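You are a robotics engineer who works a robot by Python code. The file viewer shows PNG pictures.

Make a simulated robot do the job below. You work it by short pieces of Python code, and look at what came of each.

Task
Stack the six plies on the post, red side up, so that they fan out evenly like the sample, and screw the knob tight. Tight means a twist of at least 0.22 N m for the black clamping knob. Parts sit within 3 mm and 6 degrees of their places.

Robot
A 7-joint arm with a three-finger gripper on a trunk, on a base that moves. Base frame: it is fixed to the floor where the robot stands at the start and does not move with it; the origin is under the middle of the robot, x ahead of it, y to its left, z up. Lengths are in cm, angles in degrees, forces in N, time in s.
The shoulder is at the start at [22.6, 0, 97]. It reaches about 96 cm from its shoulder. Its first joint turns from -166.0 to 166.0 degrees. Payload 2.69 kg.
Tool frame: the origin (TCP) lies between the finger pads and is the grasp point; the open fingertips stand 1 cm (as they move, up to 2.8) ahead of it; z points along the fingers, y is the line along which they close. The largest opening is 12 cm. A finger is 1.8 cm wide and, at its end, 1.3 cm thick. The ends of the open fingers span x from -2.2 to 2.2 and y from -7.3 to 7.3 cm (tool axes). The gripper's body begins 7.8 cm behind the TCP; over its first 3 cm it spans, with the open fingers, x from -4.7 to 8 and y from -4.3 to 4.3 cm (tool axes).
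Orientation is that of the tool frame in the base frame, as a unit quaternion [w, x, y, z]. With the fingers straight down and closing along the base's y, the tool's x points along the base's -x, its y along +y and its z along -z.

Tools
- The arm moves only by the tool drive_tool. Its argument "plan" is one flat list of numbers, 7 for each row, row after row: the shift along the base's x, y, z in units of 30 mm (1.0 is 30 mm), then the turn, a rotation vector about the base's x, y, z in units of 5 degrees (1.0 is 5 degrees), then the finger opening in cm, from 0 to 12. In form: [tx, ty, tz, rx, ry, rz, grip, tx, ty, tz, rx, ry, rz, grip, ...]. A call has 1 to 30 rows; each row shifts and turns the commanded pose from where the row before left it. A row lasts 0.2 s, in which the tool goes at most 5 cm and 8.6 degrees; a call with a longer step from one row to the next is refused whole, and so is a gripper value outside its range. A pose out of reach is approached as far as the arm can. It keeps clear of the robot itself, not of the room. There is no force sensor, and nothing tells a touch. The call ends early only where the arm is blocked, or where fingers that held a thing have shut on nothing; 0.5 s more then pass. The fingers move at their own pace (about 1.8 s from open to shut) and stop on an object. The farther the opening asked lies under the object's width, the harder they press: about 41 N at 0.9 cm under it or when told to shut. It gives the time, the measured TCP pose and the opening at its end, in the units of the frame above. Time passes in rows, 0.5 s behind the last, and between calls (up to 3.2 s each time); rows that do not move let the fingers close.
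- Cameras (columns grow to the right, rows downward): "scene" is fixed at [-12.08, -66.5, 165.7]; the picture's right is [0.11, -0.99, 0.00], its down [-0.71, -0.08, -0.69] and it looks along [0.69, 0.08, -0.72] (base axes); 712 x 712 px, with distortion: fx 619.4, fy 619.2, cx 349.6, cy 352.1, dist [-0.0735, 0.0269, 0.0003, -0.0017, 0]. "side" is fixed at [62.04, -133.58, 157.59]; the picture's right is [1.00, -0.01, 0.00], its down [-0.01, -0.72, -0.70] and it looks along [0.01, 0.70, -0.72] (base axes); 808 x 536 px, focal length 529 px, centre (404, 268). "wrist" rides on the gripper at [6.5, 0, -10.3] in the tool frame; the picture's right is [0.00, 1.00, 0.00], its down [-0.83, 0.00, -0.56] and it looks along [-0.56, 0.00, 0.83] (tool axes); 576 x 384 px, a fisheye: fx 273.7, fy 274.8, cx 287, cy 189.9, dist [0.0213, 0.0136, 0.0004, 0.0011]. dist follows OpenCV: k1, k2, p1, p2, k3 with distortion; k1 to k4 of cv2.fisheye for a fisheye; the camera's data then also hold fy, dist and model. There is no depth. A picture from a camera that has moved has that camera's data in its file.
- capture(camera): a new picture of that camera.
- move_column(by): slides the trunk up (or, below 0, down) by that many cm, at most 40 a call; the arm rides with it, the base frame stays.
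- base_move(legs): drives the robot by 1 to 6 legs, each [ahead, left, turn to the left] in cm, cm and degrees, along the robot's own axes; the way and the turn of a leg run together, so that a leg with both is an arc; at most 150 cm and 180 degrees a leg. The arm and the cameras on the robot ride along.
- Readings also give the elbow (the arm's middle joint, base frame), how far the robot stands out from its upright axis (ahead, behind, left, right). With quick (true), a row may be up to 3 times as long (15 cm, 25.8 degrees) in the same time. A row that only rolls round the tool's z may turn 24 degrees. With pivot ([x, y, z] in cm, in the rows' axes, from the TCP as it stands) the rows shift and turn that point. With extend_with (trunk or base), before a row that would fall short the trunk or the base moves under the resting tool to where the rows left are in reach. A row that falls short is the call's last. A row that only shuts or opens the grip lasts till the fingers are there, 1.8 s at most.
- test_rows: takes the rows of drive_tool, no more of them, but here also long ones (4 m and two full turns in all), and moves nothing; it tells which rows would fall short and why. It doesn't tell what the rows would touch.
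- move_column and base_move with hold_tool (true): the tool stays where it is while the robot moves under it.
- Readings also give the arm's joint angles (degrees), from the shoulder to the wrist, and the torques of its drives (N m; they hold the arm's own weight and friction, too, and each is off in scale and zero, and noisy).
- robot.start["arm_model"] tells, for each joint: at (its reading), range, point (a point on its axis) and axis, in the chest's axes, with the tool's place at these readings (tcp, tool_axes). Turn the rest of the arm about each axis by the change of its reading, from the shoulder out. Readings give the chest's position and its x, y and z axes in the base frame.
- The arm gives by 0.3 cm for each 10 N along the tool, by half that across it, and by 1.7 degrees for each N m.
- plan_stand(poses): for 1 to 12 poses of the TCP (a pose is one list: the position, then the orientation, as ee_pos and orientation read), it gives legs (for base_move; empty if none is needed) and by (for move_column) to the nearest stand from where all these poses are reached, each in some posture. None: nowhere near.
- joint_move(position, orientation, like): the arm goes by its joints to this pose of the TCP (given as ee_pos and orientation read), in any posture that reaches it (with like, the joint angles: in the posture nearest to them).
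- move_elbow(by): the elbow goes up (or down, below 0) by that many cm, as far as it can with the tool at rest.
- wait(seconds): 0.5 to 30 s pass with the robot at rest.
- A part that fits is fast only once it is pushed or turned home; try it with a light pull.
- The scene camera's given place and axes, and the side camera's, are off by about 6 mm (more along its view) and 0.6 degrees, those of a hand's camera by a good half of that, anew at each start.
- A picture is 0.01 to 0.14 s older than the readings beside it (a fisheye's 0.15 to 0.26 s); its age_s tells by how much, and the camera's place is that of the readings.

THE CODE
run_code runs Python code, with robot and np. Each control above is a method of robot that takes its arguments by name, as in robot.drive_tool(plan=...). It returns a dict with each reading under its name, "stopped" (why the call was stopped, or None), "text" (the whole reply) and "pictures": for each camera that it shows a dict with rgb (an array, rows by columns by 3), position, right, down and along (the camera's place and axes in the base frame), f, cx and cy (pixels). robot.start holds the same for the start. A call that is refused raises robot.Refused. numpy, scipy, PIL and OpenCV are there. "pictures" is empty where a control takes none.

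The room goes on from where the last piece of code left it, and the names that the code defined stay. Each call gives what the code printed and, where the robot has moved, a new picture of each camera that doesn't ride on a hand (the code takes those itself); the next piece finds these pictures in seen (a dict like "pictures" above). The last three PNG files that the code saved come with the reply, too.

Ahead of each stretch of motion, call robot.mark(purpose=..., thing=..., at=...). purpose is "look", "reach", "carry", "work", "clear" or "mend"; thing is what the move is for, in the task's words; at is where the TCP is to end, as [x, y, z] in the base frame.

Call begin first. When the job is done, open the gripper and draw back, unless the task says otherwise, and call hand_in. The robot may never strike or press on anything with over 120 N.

Request:
begin()

```text
The code runs in /workdir/runs/start0.
clock: 0.0
ee_pos: [26.1, -32.92, 112.67]
orientation: [0.0, 0.0, 1.0, -0.001]
gripper_width: 12.02
joint angles: [17.8, 123.0, 50.0, 101.0, 45.2, 115.2, 38.4]
joint torques: [0.29, 11.59, -7.09, -5.58, -0.01, 0.09, -0.02]
elbow: [49.34, -11.18, 118.75]
trunk travel left (down, up): [-54.7, 6.6]
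robot x, y, heading: [-0.38, -0.25, -0.0]
stands out: [56.7, 30.6, 30.6, 41.1]
chest position: [12.54, 0.06, 96.93]
chest axes: [[1.0, 0.0, 0.0], [0.0, 1.0, 0.0], [0.0, 0.0, 1.0]]
at 0 s; pictures: scene, side
```

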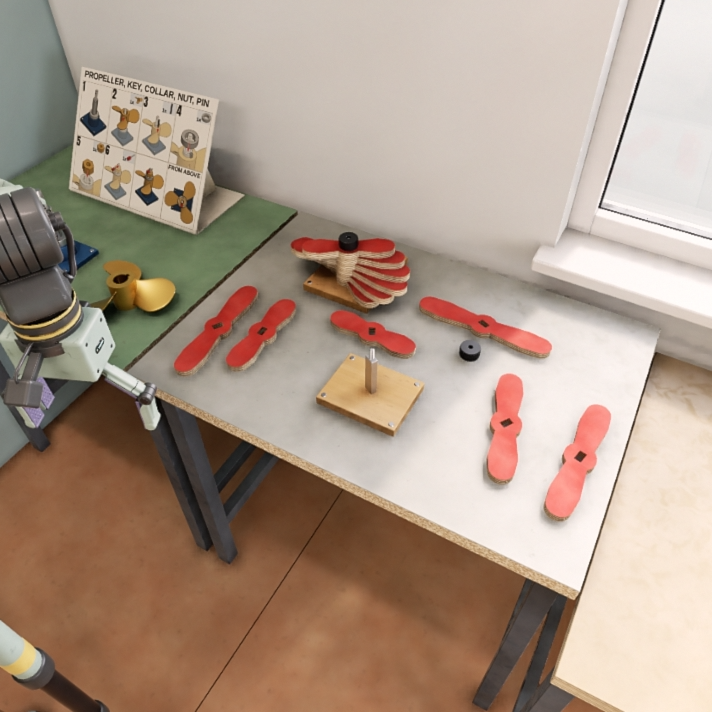

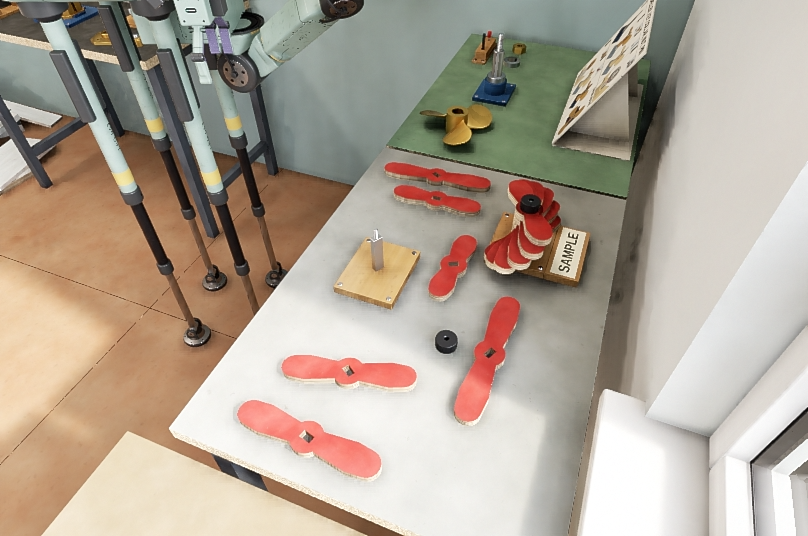

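```python
import cv2, json
from PIL import Image
S=robot.start
print({k:v for k,v in S.items() if k not in('pictures',)})
for k,p in S['pictures'].items():
    print(k,{a:b for a,b in p.items() if a!='rgb'})
def crop(p,x0,y0,x1,y1,s,name):
    im=p['rgb'] if isinstance(p,dict) else p
    c=cv2.resize(np.ascontiguousarray(im[y0:y1,x0:x1]),None,fx=s,fy=s,interpolation=cv2.INTER_CUBIC)
    Image.fromarray(c).save(name)
crop(S['pictures']['scene'],270,210,450,450,5,'a.png')
crop(S['pictures']['side'],320,150,610,330,4,'b.png')
w=robot.capture(camera='wrist')
print({k:v for k,v in w.items() if k not in('pictures',)})
print({a:b for a,b in w['pictures']['wrist'].items() if a!='rgb'})
crop(w['pictures']['wrist'],0,0,576,384,2,'c.png')
```

```text
{'stopped': None, 'text': 'clock: 0.0\nee_pos: [26.1, -32.92, 112.67]\norientation: [0.0, 0.0, 1.0, -0.001]\ngripper_width: 12.02\njoint angles: [17.8, 123.0, 50.0, 101.0, 45.2, 115.2, 38.4]\njoint torques: [0.29, 11.59, -7.09, -5.58, -0.01, 0.09, -0.02]\nelbow: [49.34, -11.18, 118.75]\ntrunk travel left (down, up): [-54.7, 6.6]\nrobot x, y, heading: [-0.38, -0.25, -0.0]\nstands out: [56.7, 30.6, 30.6, 41.1]\nchest position: [12.54, 0.06, 96.93]\nchest axes: [[1.0, 0.0, 0.0], [0.0, 1.0, 0.0], [0.0, 0.0, 1.0]]', 'clock': 0.0, 'ee_pos': [26.1, -32.92, 112.67], 'orientation': [0.0, 0.0, 1.0, -0.001], 'gripper_width': 12.02, 'joint angles': [17.8, 123.0, 50.0, 101.0, 45.2, 115.2, 38.4], 'joint torques': [0.29, 11.59, -7.09, -5.58, -0.01, 0.09, -0.02], 'elbow': [49.34, -11.18, 118.75], 'trunk travel left (down, up)': [-54.7, 6.6], 'robot x, y, heading': [-0.38, -0.25, -0.0], 'stands out': [56.7, 30.6, 30.6, 41.1], 'chest position': [12.54, 0.06, 96.93], 'chest axes': [[1.0, 0.0, 0.0], [0.0, 1.0, 0.0], [0.0, 0.0, 1.0]], 'arm_model': {'at':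 [17.82, 122.99, 50.01, 100.99, 45.24, 115.16, 38.37], 'range': [[-164.0, 164.0], [-66.0, 124.0], [-147.0, 147.0], [2.0, 147.0], [-164.0, 164.0], [-115.0, 115.0], [-172.0, 172.0]], 'point': [[10.0, 0.0, 10.0], [10.0, 0.0, 0.0], [18.62, -2.77, 5.88], [36.75, -11.44, 21.5], [30.96, -19.22, 28.65], [13.59, -32.97, 39.07], [13.59, -32.98, 32.07]], 'axis': [[0.0, 0.0, -1.0], [-0.306, -0.952, 0.0], [0.7986, -0.2567, 0.5444], [0.2004, -0.7395, -0.6426], [-0.7093, -0.562, 0.4255], [0.621, -0.7838, 0.0], [-0.0002, -0.0002, -1.0]], 'slides': [False, False, False, False, False, False, False], 'tcp': [13.59, -32.98, 15.53], 'tool_axes': [[-1.0, -0.0003, 0.0002], [-0.0003, 1.0, -0.0002], [-0.0002, -0.0002, -1.0]]}}
scene {'position': array([-12.08, -66.5 , 165.7 ]), 'right': array([ 0.1148, -0.9934,  0.    ]), 'down': array([-0.7145, -0.0826, -0.6947]), 'along': array([ 0.6901,  0.0798, -0.7193]), 'f': 619.4, 'cx': 349.6, 'cy': 352.1, 'fy': 619.2, 'dist': array([-0.0735,  0.0269,  0.0003, -0.0017,  0.    ]), 'model': 'radial', 'age_s': 0.069}
wrist {'position': array([ 19.72, -33.01, 122.86]), 'right': array([-6.1e-03,  1.0e+00, -3.0e-04]), 'down': array([0.8317, 0.0053, 0.5552]), 'along': array([ 0.5552,  0.0031, -0.8317]), 'f': 273.7, 'cx': 287.0, 'cy': 189.9, 'fy': 274.8, 'dist': array([0.0213, 0.0136, 0.0004, 0.0011]), 'model': 'fisheye', 'age_s': 0.18}
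side {'position': array([  62.04, -133.58,  157.59]), 'right': array([ 0.9999, -0.0112,  0.    ]), 'down': array([-0.008 , -0.7154, -0.6986]), 'along': array([ 0.0078,  0.6986, -0.7155]), 'f': 529.3, 'cx': 404.0, 'cy': 268.0, 'age_s': 0.106}
{'stopped': None, 'text': 'taken', 'taken': ''}
{'position': array([ 19.72, -33.01, 122.86]), 'right': array([-6.1e-03,  1.0e+00, -3.0e-04]), 'down': array([0.8317, 0.0053, 0.5552]), 'along': array([ 0.5552,  0.0031, -0.8317]), 'f': 273.7, 'cx': 287.0, 'cy': 189.9, 'fy': 274.8, 'dist': array([0.0213, 0.0136, 0.0004, 0.0011]), 'model': 'fisheye', 'age_s': 0.18}
at 0 s; pictures: a.png, b.png, c.png
```

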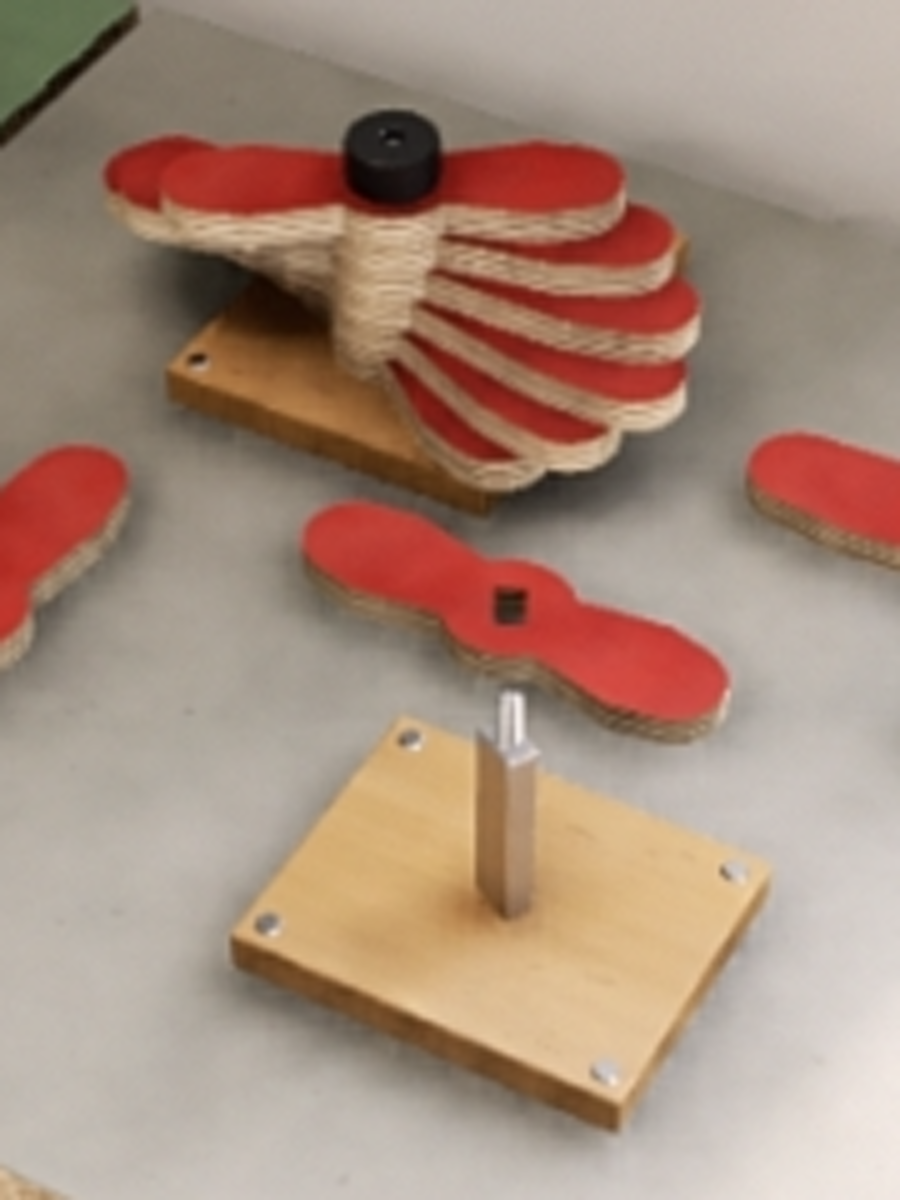

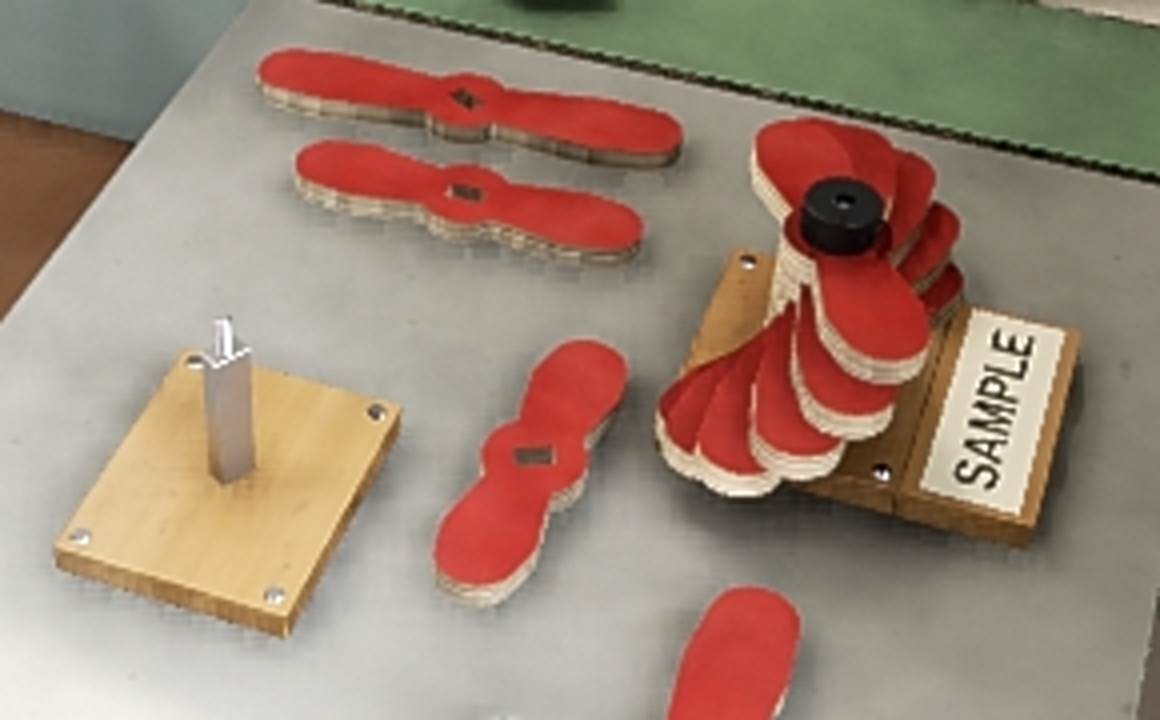

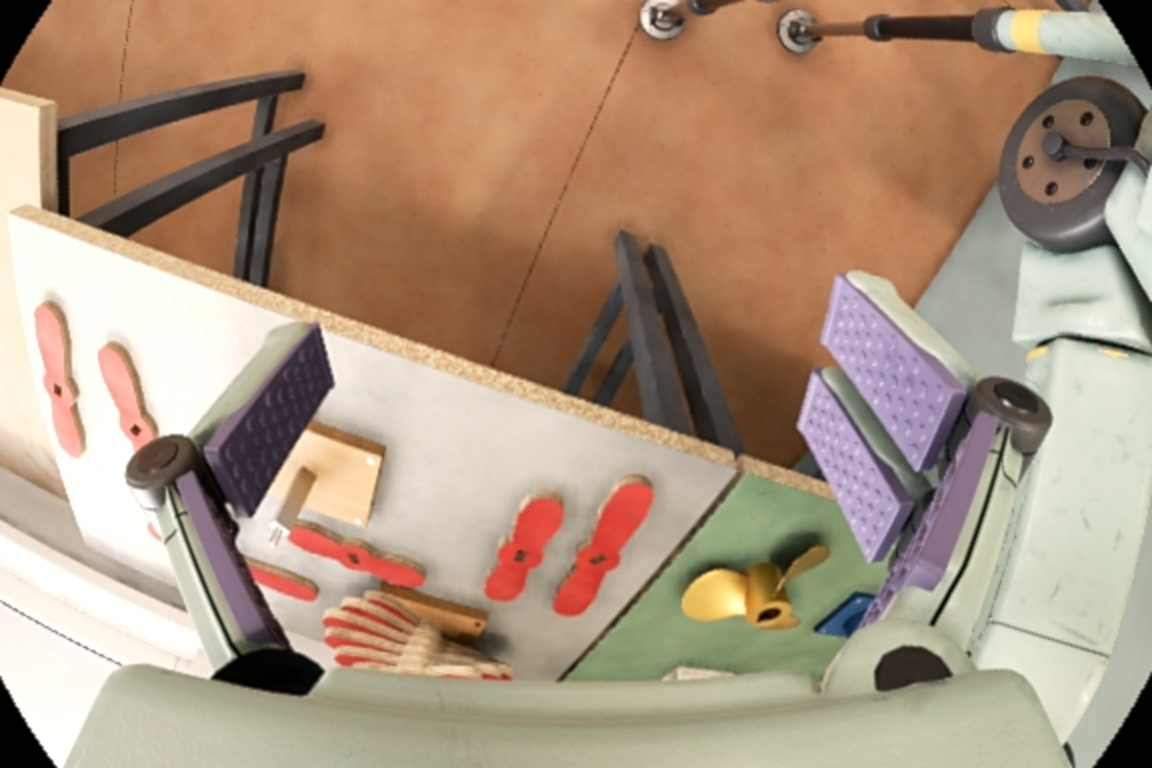

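```python
from scipy.spatial.transform import Rotation as Rot
from scipy.optimize import least_squares
np.set_printoptions(precision=3,suppress=True,linewidth=160)
def Rm(p):
    R=np.array([p['right'],p['down'],p['along']],float)
    u,_,vt=np.linalg.svd(R); return u@vt
def proj(p,X):
    X=np.asarray(X,float); sh=X.shape[:-1]
    c=(X.reshape(-1,3)-p['position'])@Rm(p).T
    m=p.get('model'); fy=p.get('fy',p['f'])
    if m=='fisheye':
        r=np.hypot(c[:,0],c[:,1]); th=np.arctan2(r,c[:,2]); k=p['dist']
        td=th*(1+k[0]*th**2+k[1]*th**4+k[2]*th**6+k[3]*th**8)
        x=c[:,0]/np.maximum(r,1e-9)*td; y=c[:,1]/np.maximum(r,1e-9)*td
    else:
        x=c[:,0]/c[:,2]; y=c[:,1]/c[:,2]
        if m=='radial':
            k1,k2,p1,p2,k3=p['dist']; r2=x*x+y*y; d=1+k1*r2+k2*r2**2+k3*r2**3
            x,y=x*d+2*p1*x*y+p2*(r2+2*x*x), y*d+p1*(r2+2*y*y)+2*p2*x*y
    return np.stack([x*p['f']+p['cx'],y*fy+p['cy']],-1).reshape(sh+(2,))
def ray(p,uv):
    uv=np.asarray(uv,float); sh=uv.shape[:-1]; uv=uv.reshape(-1,2)
    m=p.get('model'); fy=p.get('fy',p['f'])
    x=(uv[:,0]-p['cx'])/p['f']; y=(uv[:,1]-p['cy'])/fy
    if m=='fisheye':
        td=np.hypot(x,y); th=td.copy(); k=p['dist']
        for i in range(30): th=td/(1+k[0]*th**2+k[1]*th**4+k[2]*th**6+k[3]*th**8)
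        s=np.sin(th)/np.maximum(td,1e-9); d=np.stack([x*s,y*s,np.cos(th)],-1)
    else:
        if m=='radial':
            k1,k2,p1,p2,k3=p['dist']; x0,y0=x.copy(),y.copy()
            for i in range(20):
                r2=x*x+y*y; dd=1+k1*r2+k2*r2**2+k3*r2**3
                x,y=(x0-2*p1*x*y-p2*(r2+2*x*x))/dd,(y0-p1*(r2+2*y*y)-2*p2*x*y)/dd
        d=np.stack([x,y,np.ones_like(x)],-1); d/=np.linalg.norm(d,axis=1)[:,None]
    return (d@Rm(p)).reshape(sh+(3,))
def onz(p,uv,z):
    d=ray(p,uv); t=(z-p['position'][2])/d[...,2]
    return p['position']+d*t[...,None]
def tri(obs):
    A=np.zeros((3,3));b=np.zeros(3)
    for p,uv in obs:
        d=ray(p,uv); M=np.eye(3)-np.outer(d,d); A+=M; b+=M@p['position']
    X=np.linalg.solve(A,b)
    return X,[np.round(proj(p,X)-uv,1) for p,uv in obs]
def ortho(p,x0,x1,y0,y1,z,s):
    # image right=+x, up=+y
    xs=np.arange(x0,x1,1/s); ys=np.arange(y1,y0,-1/s)
    XX,YY=np.meshgrid(xs,ys); uv=proj(p,np.stack([XX,YY,np.full_like(XX,z)],-1)).astype(np.float32)
    return cv2.remap(np.ascontiguousarray(p['rgb']),uv[...,0],uv[...,1],cv2.INTER_CUBIC)
def save(im,n): Image.fromarray(np.ascontiguousarray(im)).save(n)
sc0,sd0,wr0=[S['pictures'][k] for k in('scene','side','wrist')]
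A=lambda u,v:np.array([270+(u+.5)/5-.5,210+(v+.5)/5-.5])
B=lambda u,v:np.array([320+(u+.5)/4-.5,150+(v+.5)/4-.5])
for n,a,b in [('s1',(410,739),(377,411)),('s2',(734,871),(275,595)),('s3',(605,1072),(79,538)),('s4',(267,923),(195,360)),('posttip',(512,694),(223,319)),('hole',(510,605),(533,455)),('sampleknob',(392,137),(845,201))]:
    print(n,tri([(sc0,A(*a)),(sd0,B(*b))]))
for n,a,b in [('h',(218,325),(436,174)),('h',(262,331),(436,198)),('h',(484,323),(490,353)),('h',(507,423),(348,370)),('h',(581,456),(307,437)),('knob',(470,346),(446,337)),('corner',(578,594),(169,429)),('corner',(298,212),(627,198))]:
    print(n,tri([(sc0,np.array(a,float)),(sd0,np.array(b,float))]))
```

```text
s1 (array([ 64.783, -57.922,  84.389]), [array([-0.3, -0.6]), array([-0.3,  0.5])])
s2 (array([ 59.831, -69.867,  84.295]), [array([-0.3, -0.5]), array([-0.3,  0.4])])
s3 (array([ 50.603, -66.036,  84.16 ]), [array([-0.1, -0.2]), array([-0.1,  0.2])])
s4 (array([ 55.6  , -54.027,  84.348]), [array([-0.3, -0.6]), array([-0.3,  0.4])])
posttip (array([ 57.677, -62.06 ,  94.314]), [array([-0.1, -0.1]), array([-0.1,  0.1])])
hole (array([ 72.34 , -60.888,  84.201]), [array([-0.3, -0.5]), array([-0.3,  0.4])])
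sampleknob (array([ 86.881, -54.718,  94.881]), [array([-0.2, -0.4]), array([-0.3,  0.4])])
h (array([ 70.586, -31.476,  84.216]), [array([-0.4, -0.8]), array([-0.4,  0.6])])
h (array([ 70.136, -40.168,  83.983]), [array([-0.4, -0.7]), array([-0.4,  0.6])])
h (array([ 76.903, -82.189,  84.29 ]), [array([-0.4, -0.6]), array([-0.5,  0.7])])
h (array([ 53.276, -85.159,  83.998]), [array([-0.9, -1.2]), array([-1. ,  1.2])])
h (array([ 47.918, -96.695,  83.898]), [array([-1.1, -1.1]), array([-1.1,  1.2])])
knob (array([ 69.699, -79.262,  84.906]), [array([-0.5, -0.7]), array([-0.5,  0.7])])
corner (array([ 25.955, -93.982,  81.592]), [array([-1.5, -1.4]), array([-1.5,  1.2])])
corner (array([113.336, -39.36 ,  82.645]), [array([-0.6, -1.8]), array([-1.1,  1.7])])
at 0 s; pictures: none, as the robot has not moved
```

```python
save(ortho(sc0,30,105,-110,-20,84.1,14),'a.png')
save(ortho(sd0,30,105,-110,-20,84.1,14),'b.png')
save(ortho(wr0,30,105,-110,-20,84.1,14),'c.png')
```

```text
at 0 s; pictures: a.png, b.png, c.png
```

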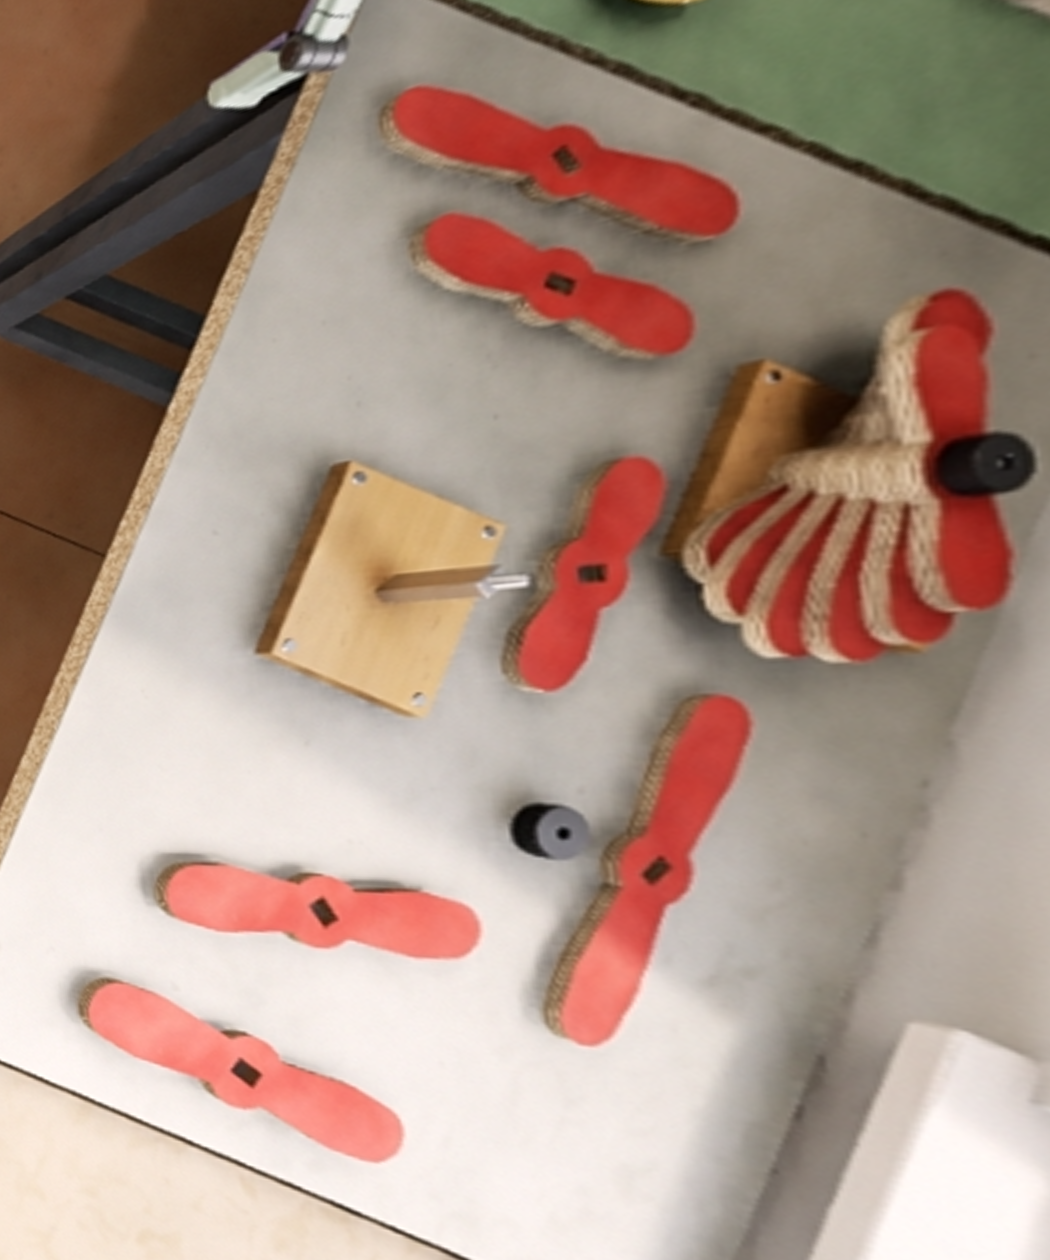

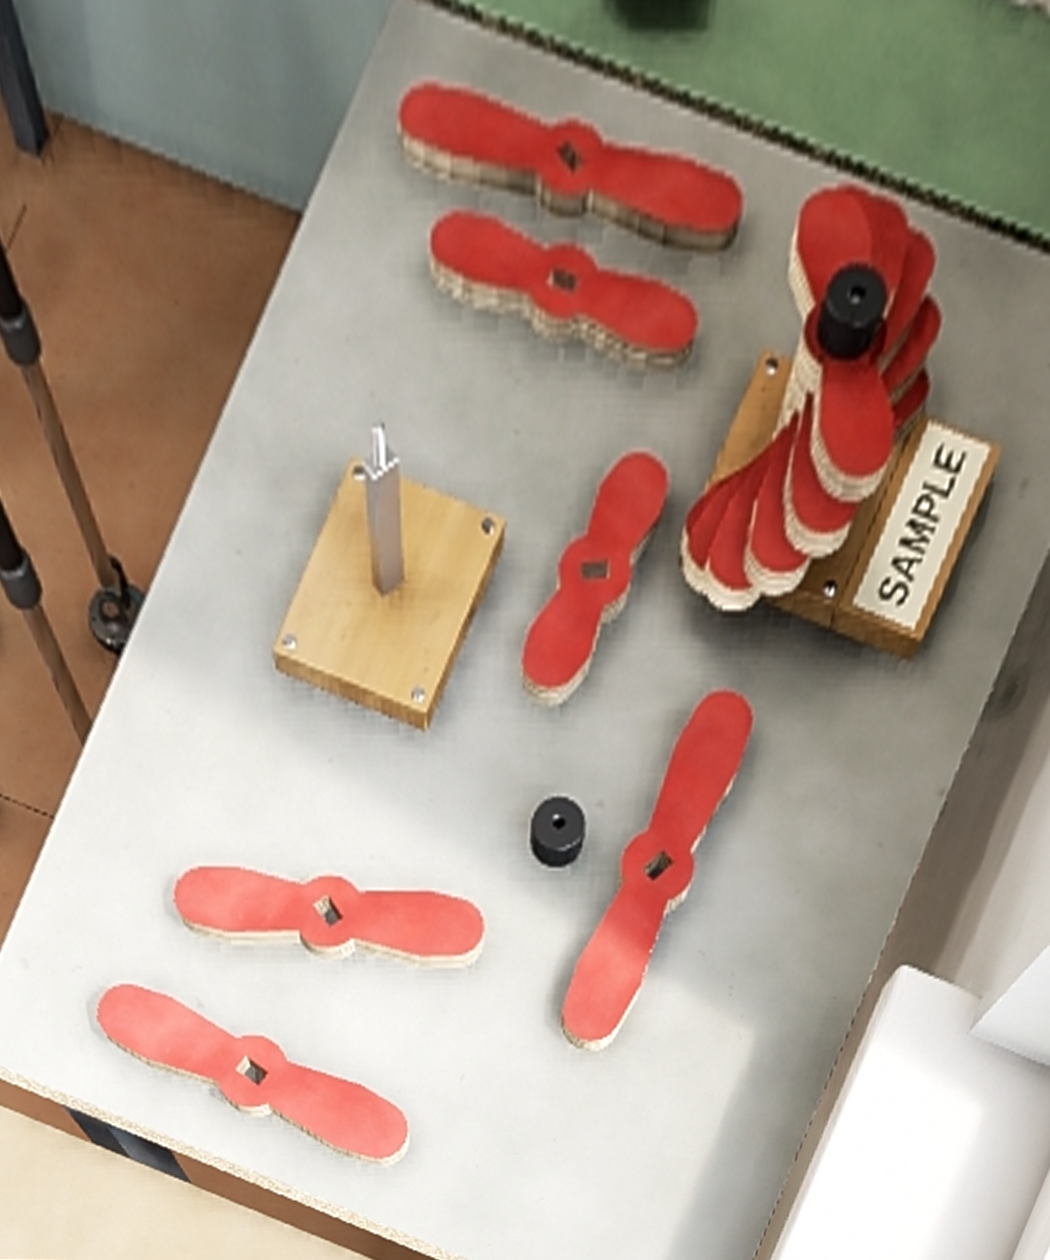

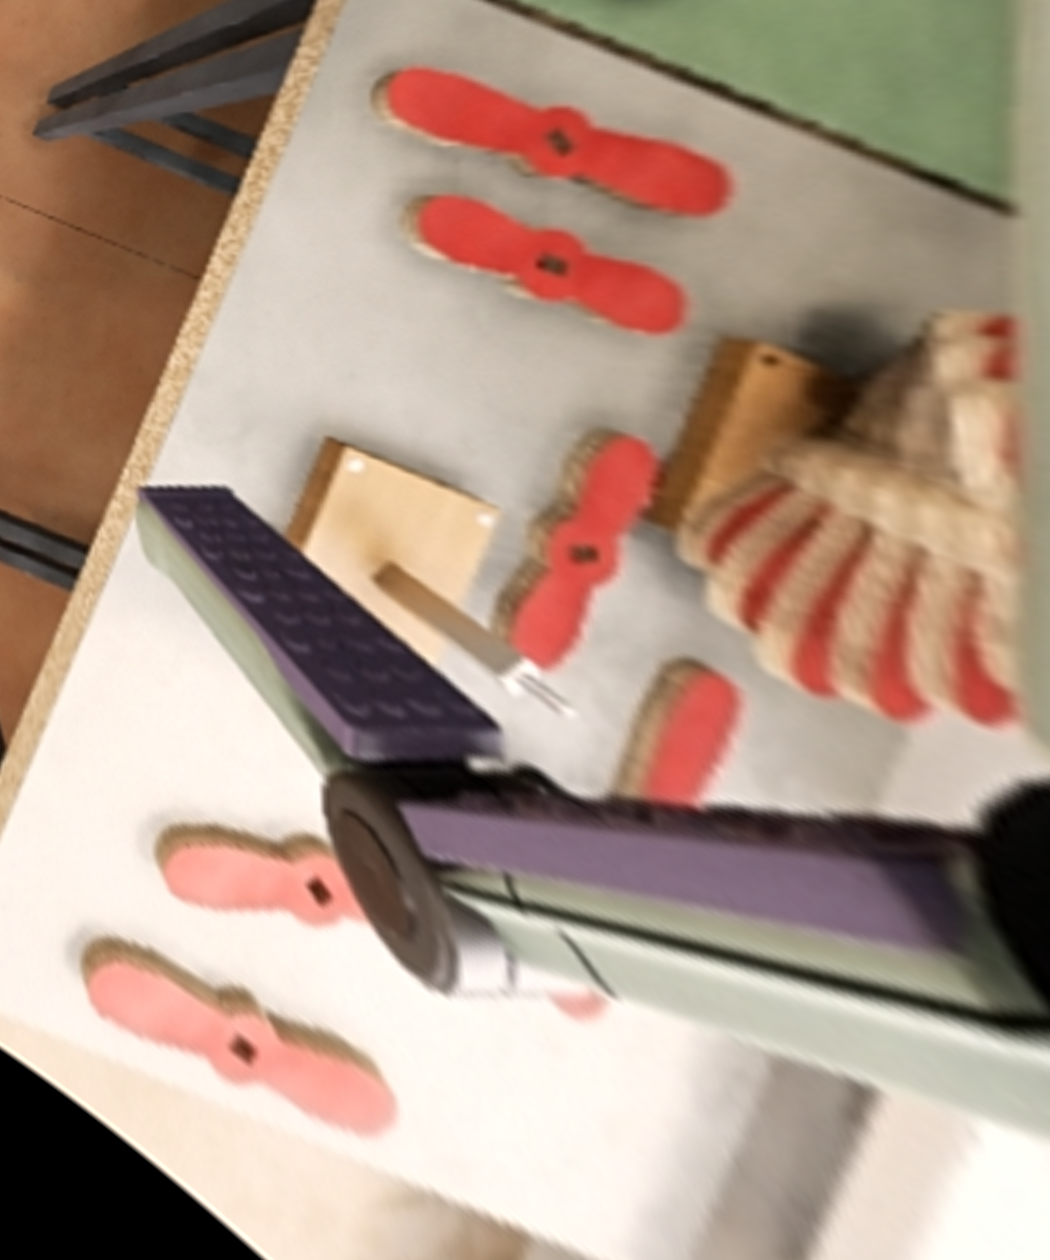

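```python
P0={'A':(70.5,-31.4),'B':(70.1,-40.2),'C':(72.3,-60.9),'D':(76.9,-82.1),'E':(53.2,-85.1),'F':(47.8,-96.6)}
def redness(im):
    f=im.astype(float); return (f[...,0]-f[...,1])/(f[...,0]+20)
def fitply(p,c,z,s=30,half=15,thr=None):
    im=ortho(p,c[0]-half,c[0]+half,c[1]-half,c[1]+half,z,s)
    f=im.astype(float); r=f[...,0]-f[...,1]-(f[...,1]-f[...,2])
    n=im.shape[0]; yy,xx=np.mgrid[:im.shape[0],:im.shape[1]]; rr=np.hypot(xx-n/2,yy-n/2)/s
    ref=np.median(r[(rr>1.6)&(rr<2.1)])
    m=(r>ref*0.5).astype(np.uint8)
    nl,lab=cv2.connectedComponents(m); l=np.bincount(lab[(rr>1.6)&(rr<2.1)]).argmax(); m=(lab==l).astype(np.uint8)
    cs,h=cv2.findContours(m,cv2.RETR_CCOMP,cv2.CHAIN_APPROX_NONE)
    cs=sorted(cs,key=lambda c:-cv2.contourArea(c))
    W=lambda q:np.stack([c[0]-half+q[...,0]/s,c[1]+half-q[...,1]/s],-1)
    out=[]
    for cc in cs[:2]:
        M=cv2.moments(cc); ce=W(np.array([M['m10']/M['m00'],M['m01']/M['m00']]))
        an=-0.5*np.arctan2(2*M['mu11'],M['mu20']-M['mu02'])
        q=W(cc[:,0].astype(float))-ce; u=q@[np.cos(an),np.sin(an)]; v=q@[-np.sin(an),np.cos(an)]
        out.append((ce,np.degrees(an),u.max()-u.min(),v.max()-v.min(),u,v))
    return out,im
tiles=[]
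for k,c in P0.items():
    row=[]
    for p in (sc0,sd0):
        o,im=fitply(p,c,84.1)
        print(k,[ (np.round(a[0],2),round(a[1],1),round(a[2],2),round(a[3],2)) for a in o])
        row.append(cv2.resize(im[350:550,350:550],None,fx=1.2,fy=1.2))
    tiles.append(np.vstack(row))
save(np.hstack(tiles),'a.png')
```

```text
A [(array([ 70.37, -31.46]), np.float64(-17.9), np.float64(25.61), np.float64(5.14)), (array([ 70.46, -31.47]), np.float64(-49.0), np.float64(2.0), np.float64(1.26))]
A [(array([ 70.76, -31.24]), np.float64(-17.4), np.float64(25.33), np.float64(5.18)), (array([ 70.74, -31.19]), np.float64(-59.6), np.float64(1.9), np.float64(1.23))]
B [(array([ 69.91, -40.23]), np.float64(-21.6), np.float64(20.24), np.float64(5.09)), (array([ 69.98, -40.23]), np.float64(-18.2), np.float64(2.03), np.float64(1.26))]
B [(array([ 70.26, -40.03]), np.float64(-21.1), np.float64(20.01), np.float64(5.16)), (array([ 70.21, -40.  ]), np.float64(-18.7), np.float64(1.99), np.float64(1.25))]
C [(array([ 72.22, -60.95]), np.float64(63.5), np.float64(18.13), np.float64(5.19)), (array([ 72.25, -60.93]), np.float64(3.9), np.float64(1.98), np.float64(1.27))]
C [(array([ 72.47, -60.71]), np.float64(63.6), np.float64(18.16), np.float64(5.1)), (array([ 72.48, -60.7 ]), np.float64(4.8), np.float64(2.06), np.float64(1.26))]
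D [(array([ 76.84, -82.08]), np.float64(65.8), np.float64(26.93), np.float64(5.27)), (array([ 76.83, -82.17]), np.float64(38.7), np.float64(1.95), np.float64(1.24))]
D [(array([ 76.97, -81.74]), np.float64(65.7), np.float64(26.91), np.float64(5.13)), (array([ 76.94, -81.78]), np.float64(40.9), np.float64(2.04), np.float64(1.23))]
E [(array([ 53.06, -85.11]), np.float64(-7.7), np.float64(22.57), np.float64(5.13)), (array([ 53.06, -85.09]), np.float64(-53.5), np.float64(1.89), np.float64(1.16))]
E [(array([ 53.46, -85.05]), np.float64(-7.0), np.float64(22.2), np.float64(5.04)), (array([ 53.34, -84.98]), np.float64(-54.3), np.float64(2.06), np.float64(1.27))]
F [(array([ 47.51, -96.56]), np.float64(-25.3), np.float64(24.42), np.float64(5.19)), (array([ 47.55, -96.58]), np.float64(-35.6), np.float64(1.83), np.float64(1.1))]
F [(array([ 47.99, -96.48]), np.float64(-24.7), np.float64(23.94), np.float64(5.12)), (array([ 47.86, -96.4 ]), np.float64(-36.6), np.float64(2.01), np.float64(1.31))]
at 0 s; pictures: a.png
```

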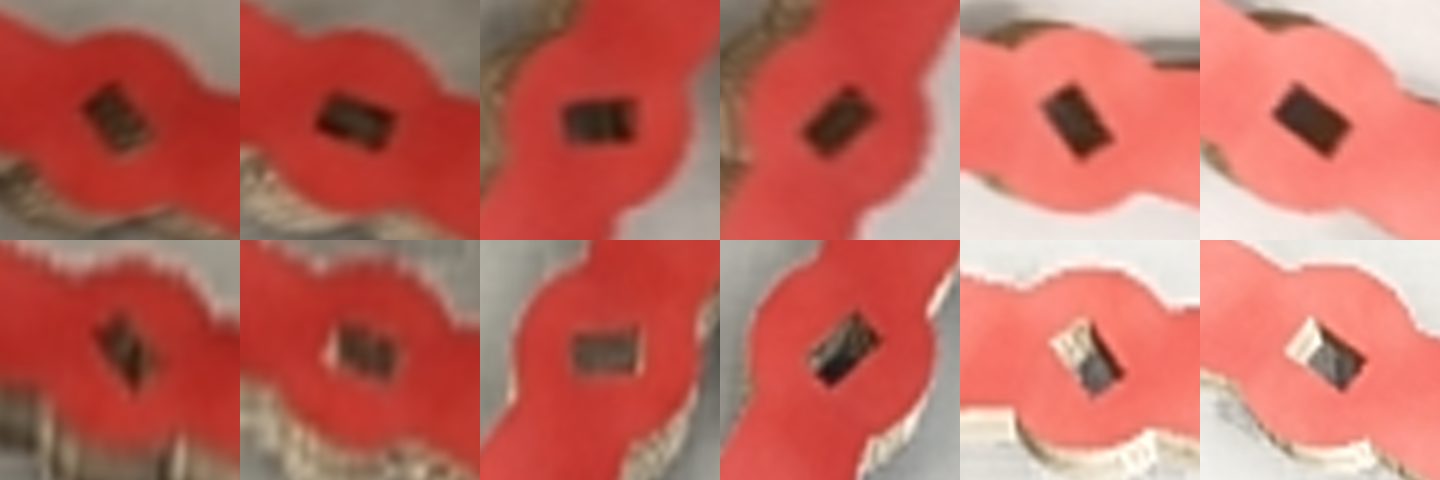

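```python
outl={}
PL={}
for k,c in P0.items():
    o1,_=fitply(sc0,c,84.1); o2,_=fitply(sd0,c,84.1)
    outl[k]=np.stack([o1[0][4],o1[0][5]],-1)
    PL[k]=((o1[0][0]+o2[0][0])/2,(o1[0][1]+o2[0][1])/2)
print(PL)
def R2(a):
    a=np.radians(a); return np.array([[np.cos(a),-np.sin(a)],[np.sin(a),np.cos(a)]])
def overlay(p,box,s,polys,name=None,closed=True):
    x0,y0,x1,y1=box
    c=cv2.resize(np.ascontiguousarray(p['rgb'][y0:y1,x0:x1]),None,fx=s,fy=s,interpolation=cv2.INTER_CUBIC)
    cols=[(0,255,0),(0,255,255),(0,0,255),(255,255,0),(255,0,255),(255,255,255)]
    for i,P in enumerate(polys):
        uv=(proj(p,P)-[x0,y0]+.5)*s-.5
        cv2.polylines(c,[np.round(uv*16).astype(np.int32)],closed,cols[i%6],1,cv2.LINE_AA,4)
    if name: save(c,name)
    return c
order='BFDAEC'
def at3(q,z): return np.c_[q,np.full(len(q),z)]
polys=[at3(outl[k]@R2(31+12*i).T+[86.88,-54.72],84.3+1.4*(i+1)) for i,k in enumerate(order)]
overlay(sc0,(280,220,420,320),8,polys,'a.png')
overlay(sd0,(470,170,600,290),8,polys,'b.png')
a=overlay(sc0,(350,340,395,400),14,[]);b=overlay(sd0,(355,220,400,280),14,[])
save(np.hstack([a,b]),'c.png')
```

```text
{'A': (array([ 70.566, -31.348]), np.float64(-17.67015664072099)), 'B': (array([ 70.083, -40.13 ]), np.float64(-21.3172806586687)), 'C': (array([ 72.349, -60.828]), np.float64(63.521518404794506)), 'D': (array([ 76.905, -81.908]), np.float64(65.76973628686387)), 'E': (array([ 53.257, -85.081]), np.float64(-7.358752722042004)), 'F': (array([ 47.753, -96.519]), np.float64(-24.989905137631247))}
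at 0 s; pictures: a.png, b.png, c.png
```

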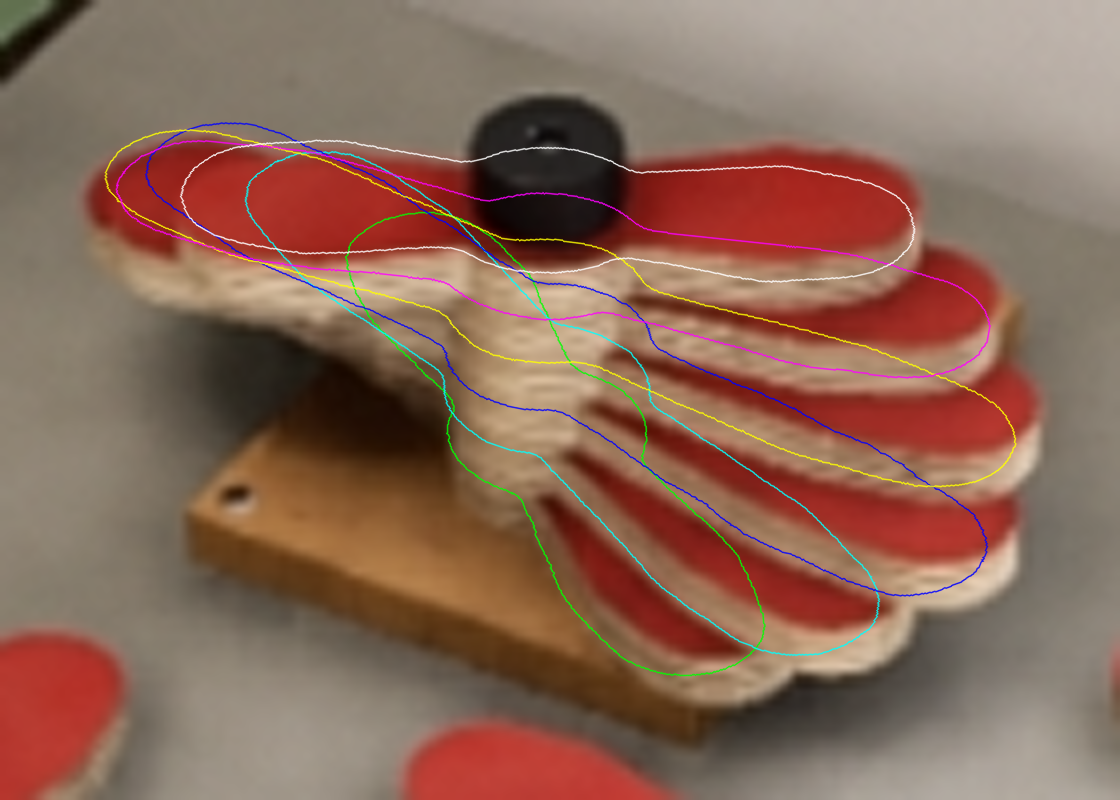

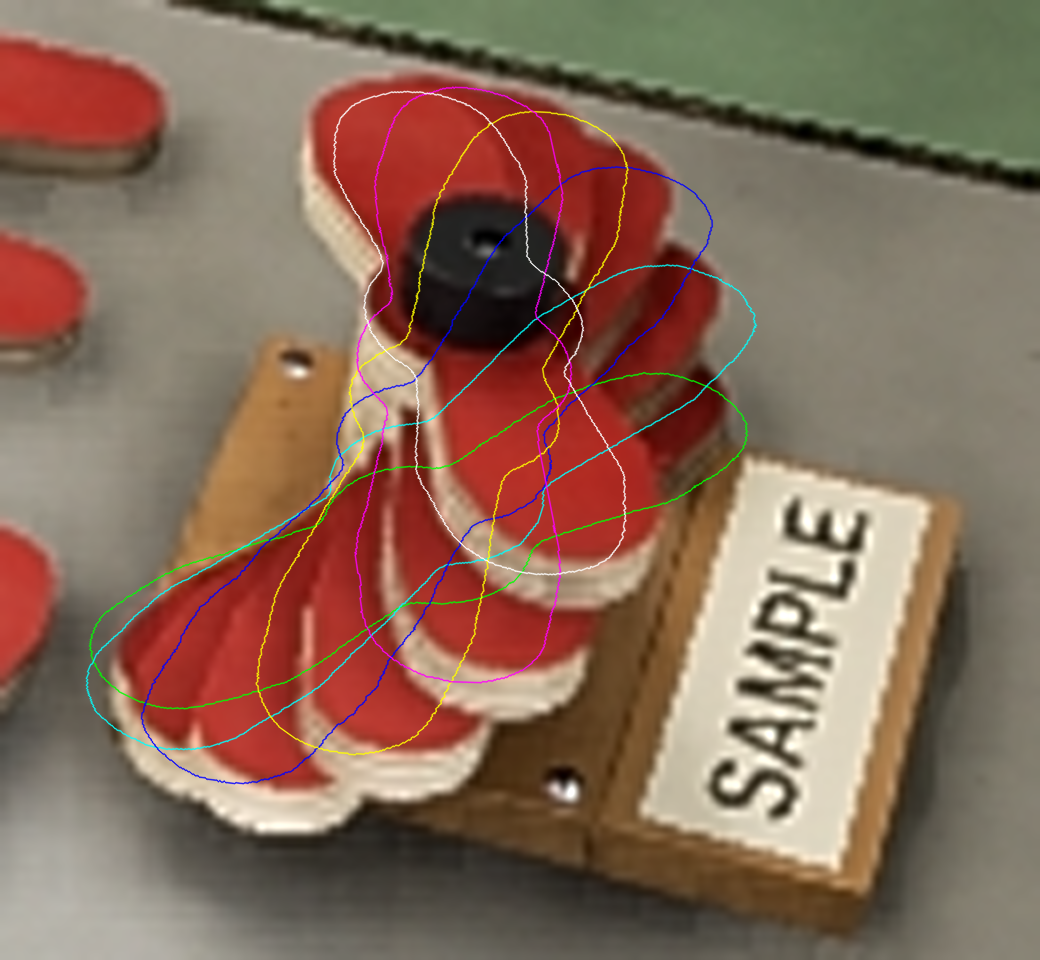

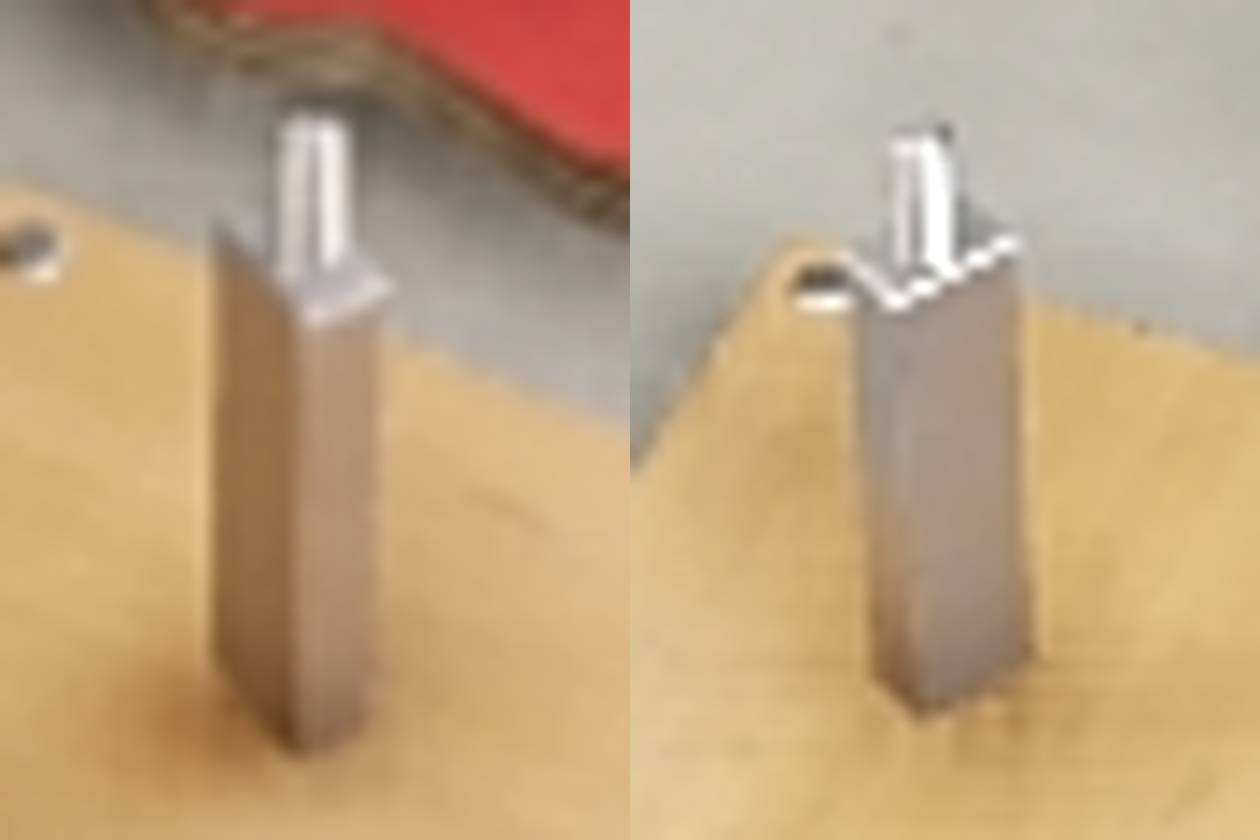

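```python
polys=[at3(outl[k]@R2(37.7+12*i).T+[86.88,-54.72],84.3+1.4*(i+1)) for i,k in enumerate(order)]
a=overlay(sc0,(280,210,420,330),5,polys); b=overlay(sd0,(470,170,600,290),5,polys); save(np.hstack([a,b]),'a.png')
def rect(c,a,L,W,z): return at3(np.array([[L,W],[-L,W],[-L,-W],[L,-W]])/2@R2(a).T+c,z)
def circ(c,r,z,n=48): t=np.linspace(0,2*np.pi,n,endpoint=False); return at3(np.c_[np.cos(t),np.sin(t)]*r+c,z)
pc=np.array([57.7,-61.98])
polys=[rect(pc,37.7,1.8,1.1,84.2),rect(pc,37.7,1.8,1.1,92.2),circ(pc,.4,94.3)]
a=overlay(sc0,(350,340,395,400),14,polys);b=overlay(sd0,(355,220,400,280),14,polys)
save(np.hstack([a,b]),'b.png')
kc=np.array([69.7,-79.26])
polys=[circ(kc,1.9,84.9),circ(kc,1.9,82.7)]
a=overlay(sc0,(450,330,490,370),14,polys);b=overlay(sd0,(426,322,466,362),14,polys)
save(np.hstack([a,b]),'c.png')
AM=S['arm_model']
def fk(q):
    R=np.eye(3); t=np.zeros(3); pts=[]
    for i in range(7):
        p=np.array(AM['point'][i]); ax=np.array(AM['axis'][i]); ax=ax/np.linalg.norm(ax)
        pts.append(R@p+t)
        Ri=Rot.from_rotvec(ax*np.radians(q[i]-AM['at'][i])).as_matrix()
        t=t+R@(p-Ri@p); R=R@Ri
    return R@np.array(AM['tcp'])+t, R@np.array(AM['tool_axes']).T, np.array(pts)
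print(fk([0,0,0,0,0,0,0])); print(fk([0,90,0,0,0,0,0]))
def Rtool(psi): return Rot.from_euler('z',psi,degrees=True)*Rot.from_matrix(np.diag([-1.,1,-1]))
def quat(R): x,y,z,w=R.as_quat(); return [float(w),float(x),float(y),float(z)]
def unq(q): return Rot.from_quat([q[1],q[2],q[3],q[0]])
poses=[[*PL[k][0],85.5,*quat(Rtool(PL[k][1]))] for k in order]+[[*pc,z,*quat(Rtool(a))] for z,a in[(87,38),(99,38),(99,98),(97,-60)]]+[[*kc,85.5,*quat(Rtool(90))]]
poses=[[float(x) for x in p] for p in poses]
print(robot.plan_stand(poses=poses)['text'])
```

```text
(array([  9.985,   0.002, -95.546]), array([[-1.,  0., -0.],
       [ 0.,  1., -0.],
       [ 0., -0., -1.]]), array([[ 10.   ,   0.   ,  10.   ],
       [ 10.   ,   0.   ,   0.   ],
       [ 10.002,   0.001, -10.796],
       [ 13.526,  -0.005, -36.004],
       [  9.998,  -0.004, -47.524],
       [  9.989,   0.006, -72.006],
       [  9.984,  -0.002, -79.006]]))
(array([105.546,   0.003,  -0.015]), array([[-0., -0.,  1.],
       [ 0.,  1.,  0.],
       [-1.,  0., -0.]]), array([[10.   ,  0.   , 10.   ],
       [10.   ,  0.   ,  0.   ],
       [20.796,  0.001,  0.002],
       [46.004, -0.005,  3.526],
       [57.524, -0.003, -0.002],
       [82.006,  0.008, -0.011],
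       [89.006,  0.   , -0.016]]))
legs: [[15.0, -45.0, 0.0]]
by: 0.0
at 0 s; pictures: scene, side, a.png, b.png, c.png
```

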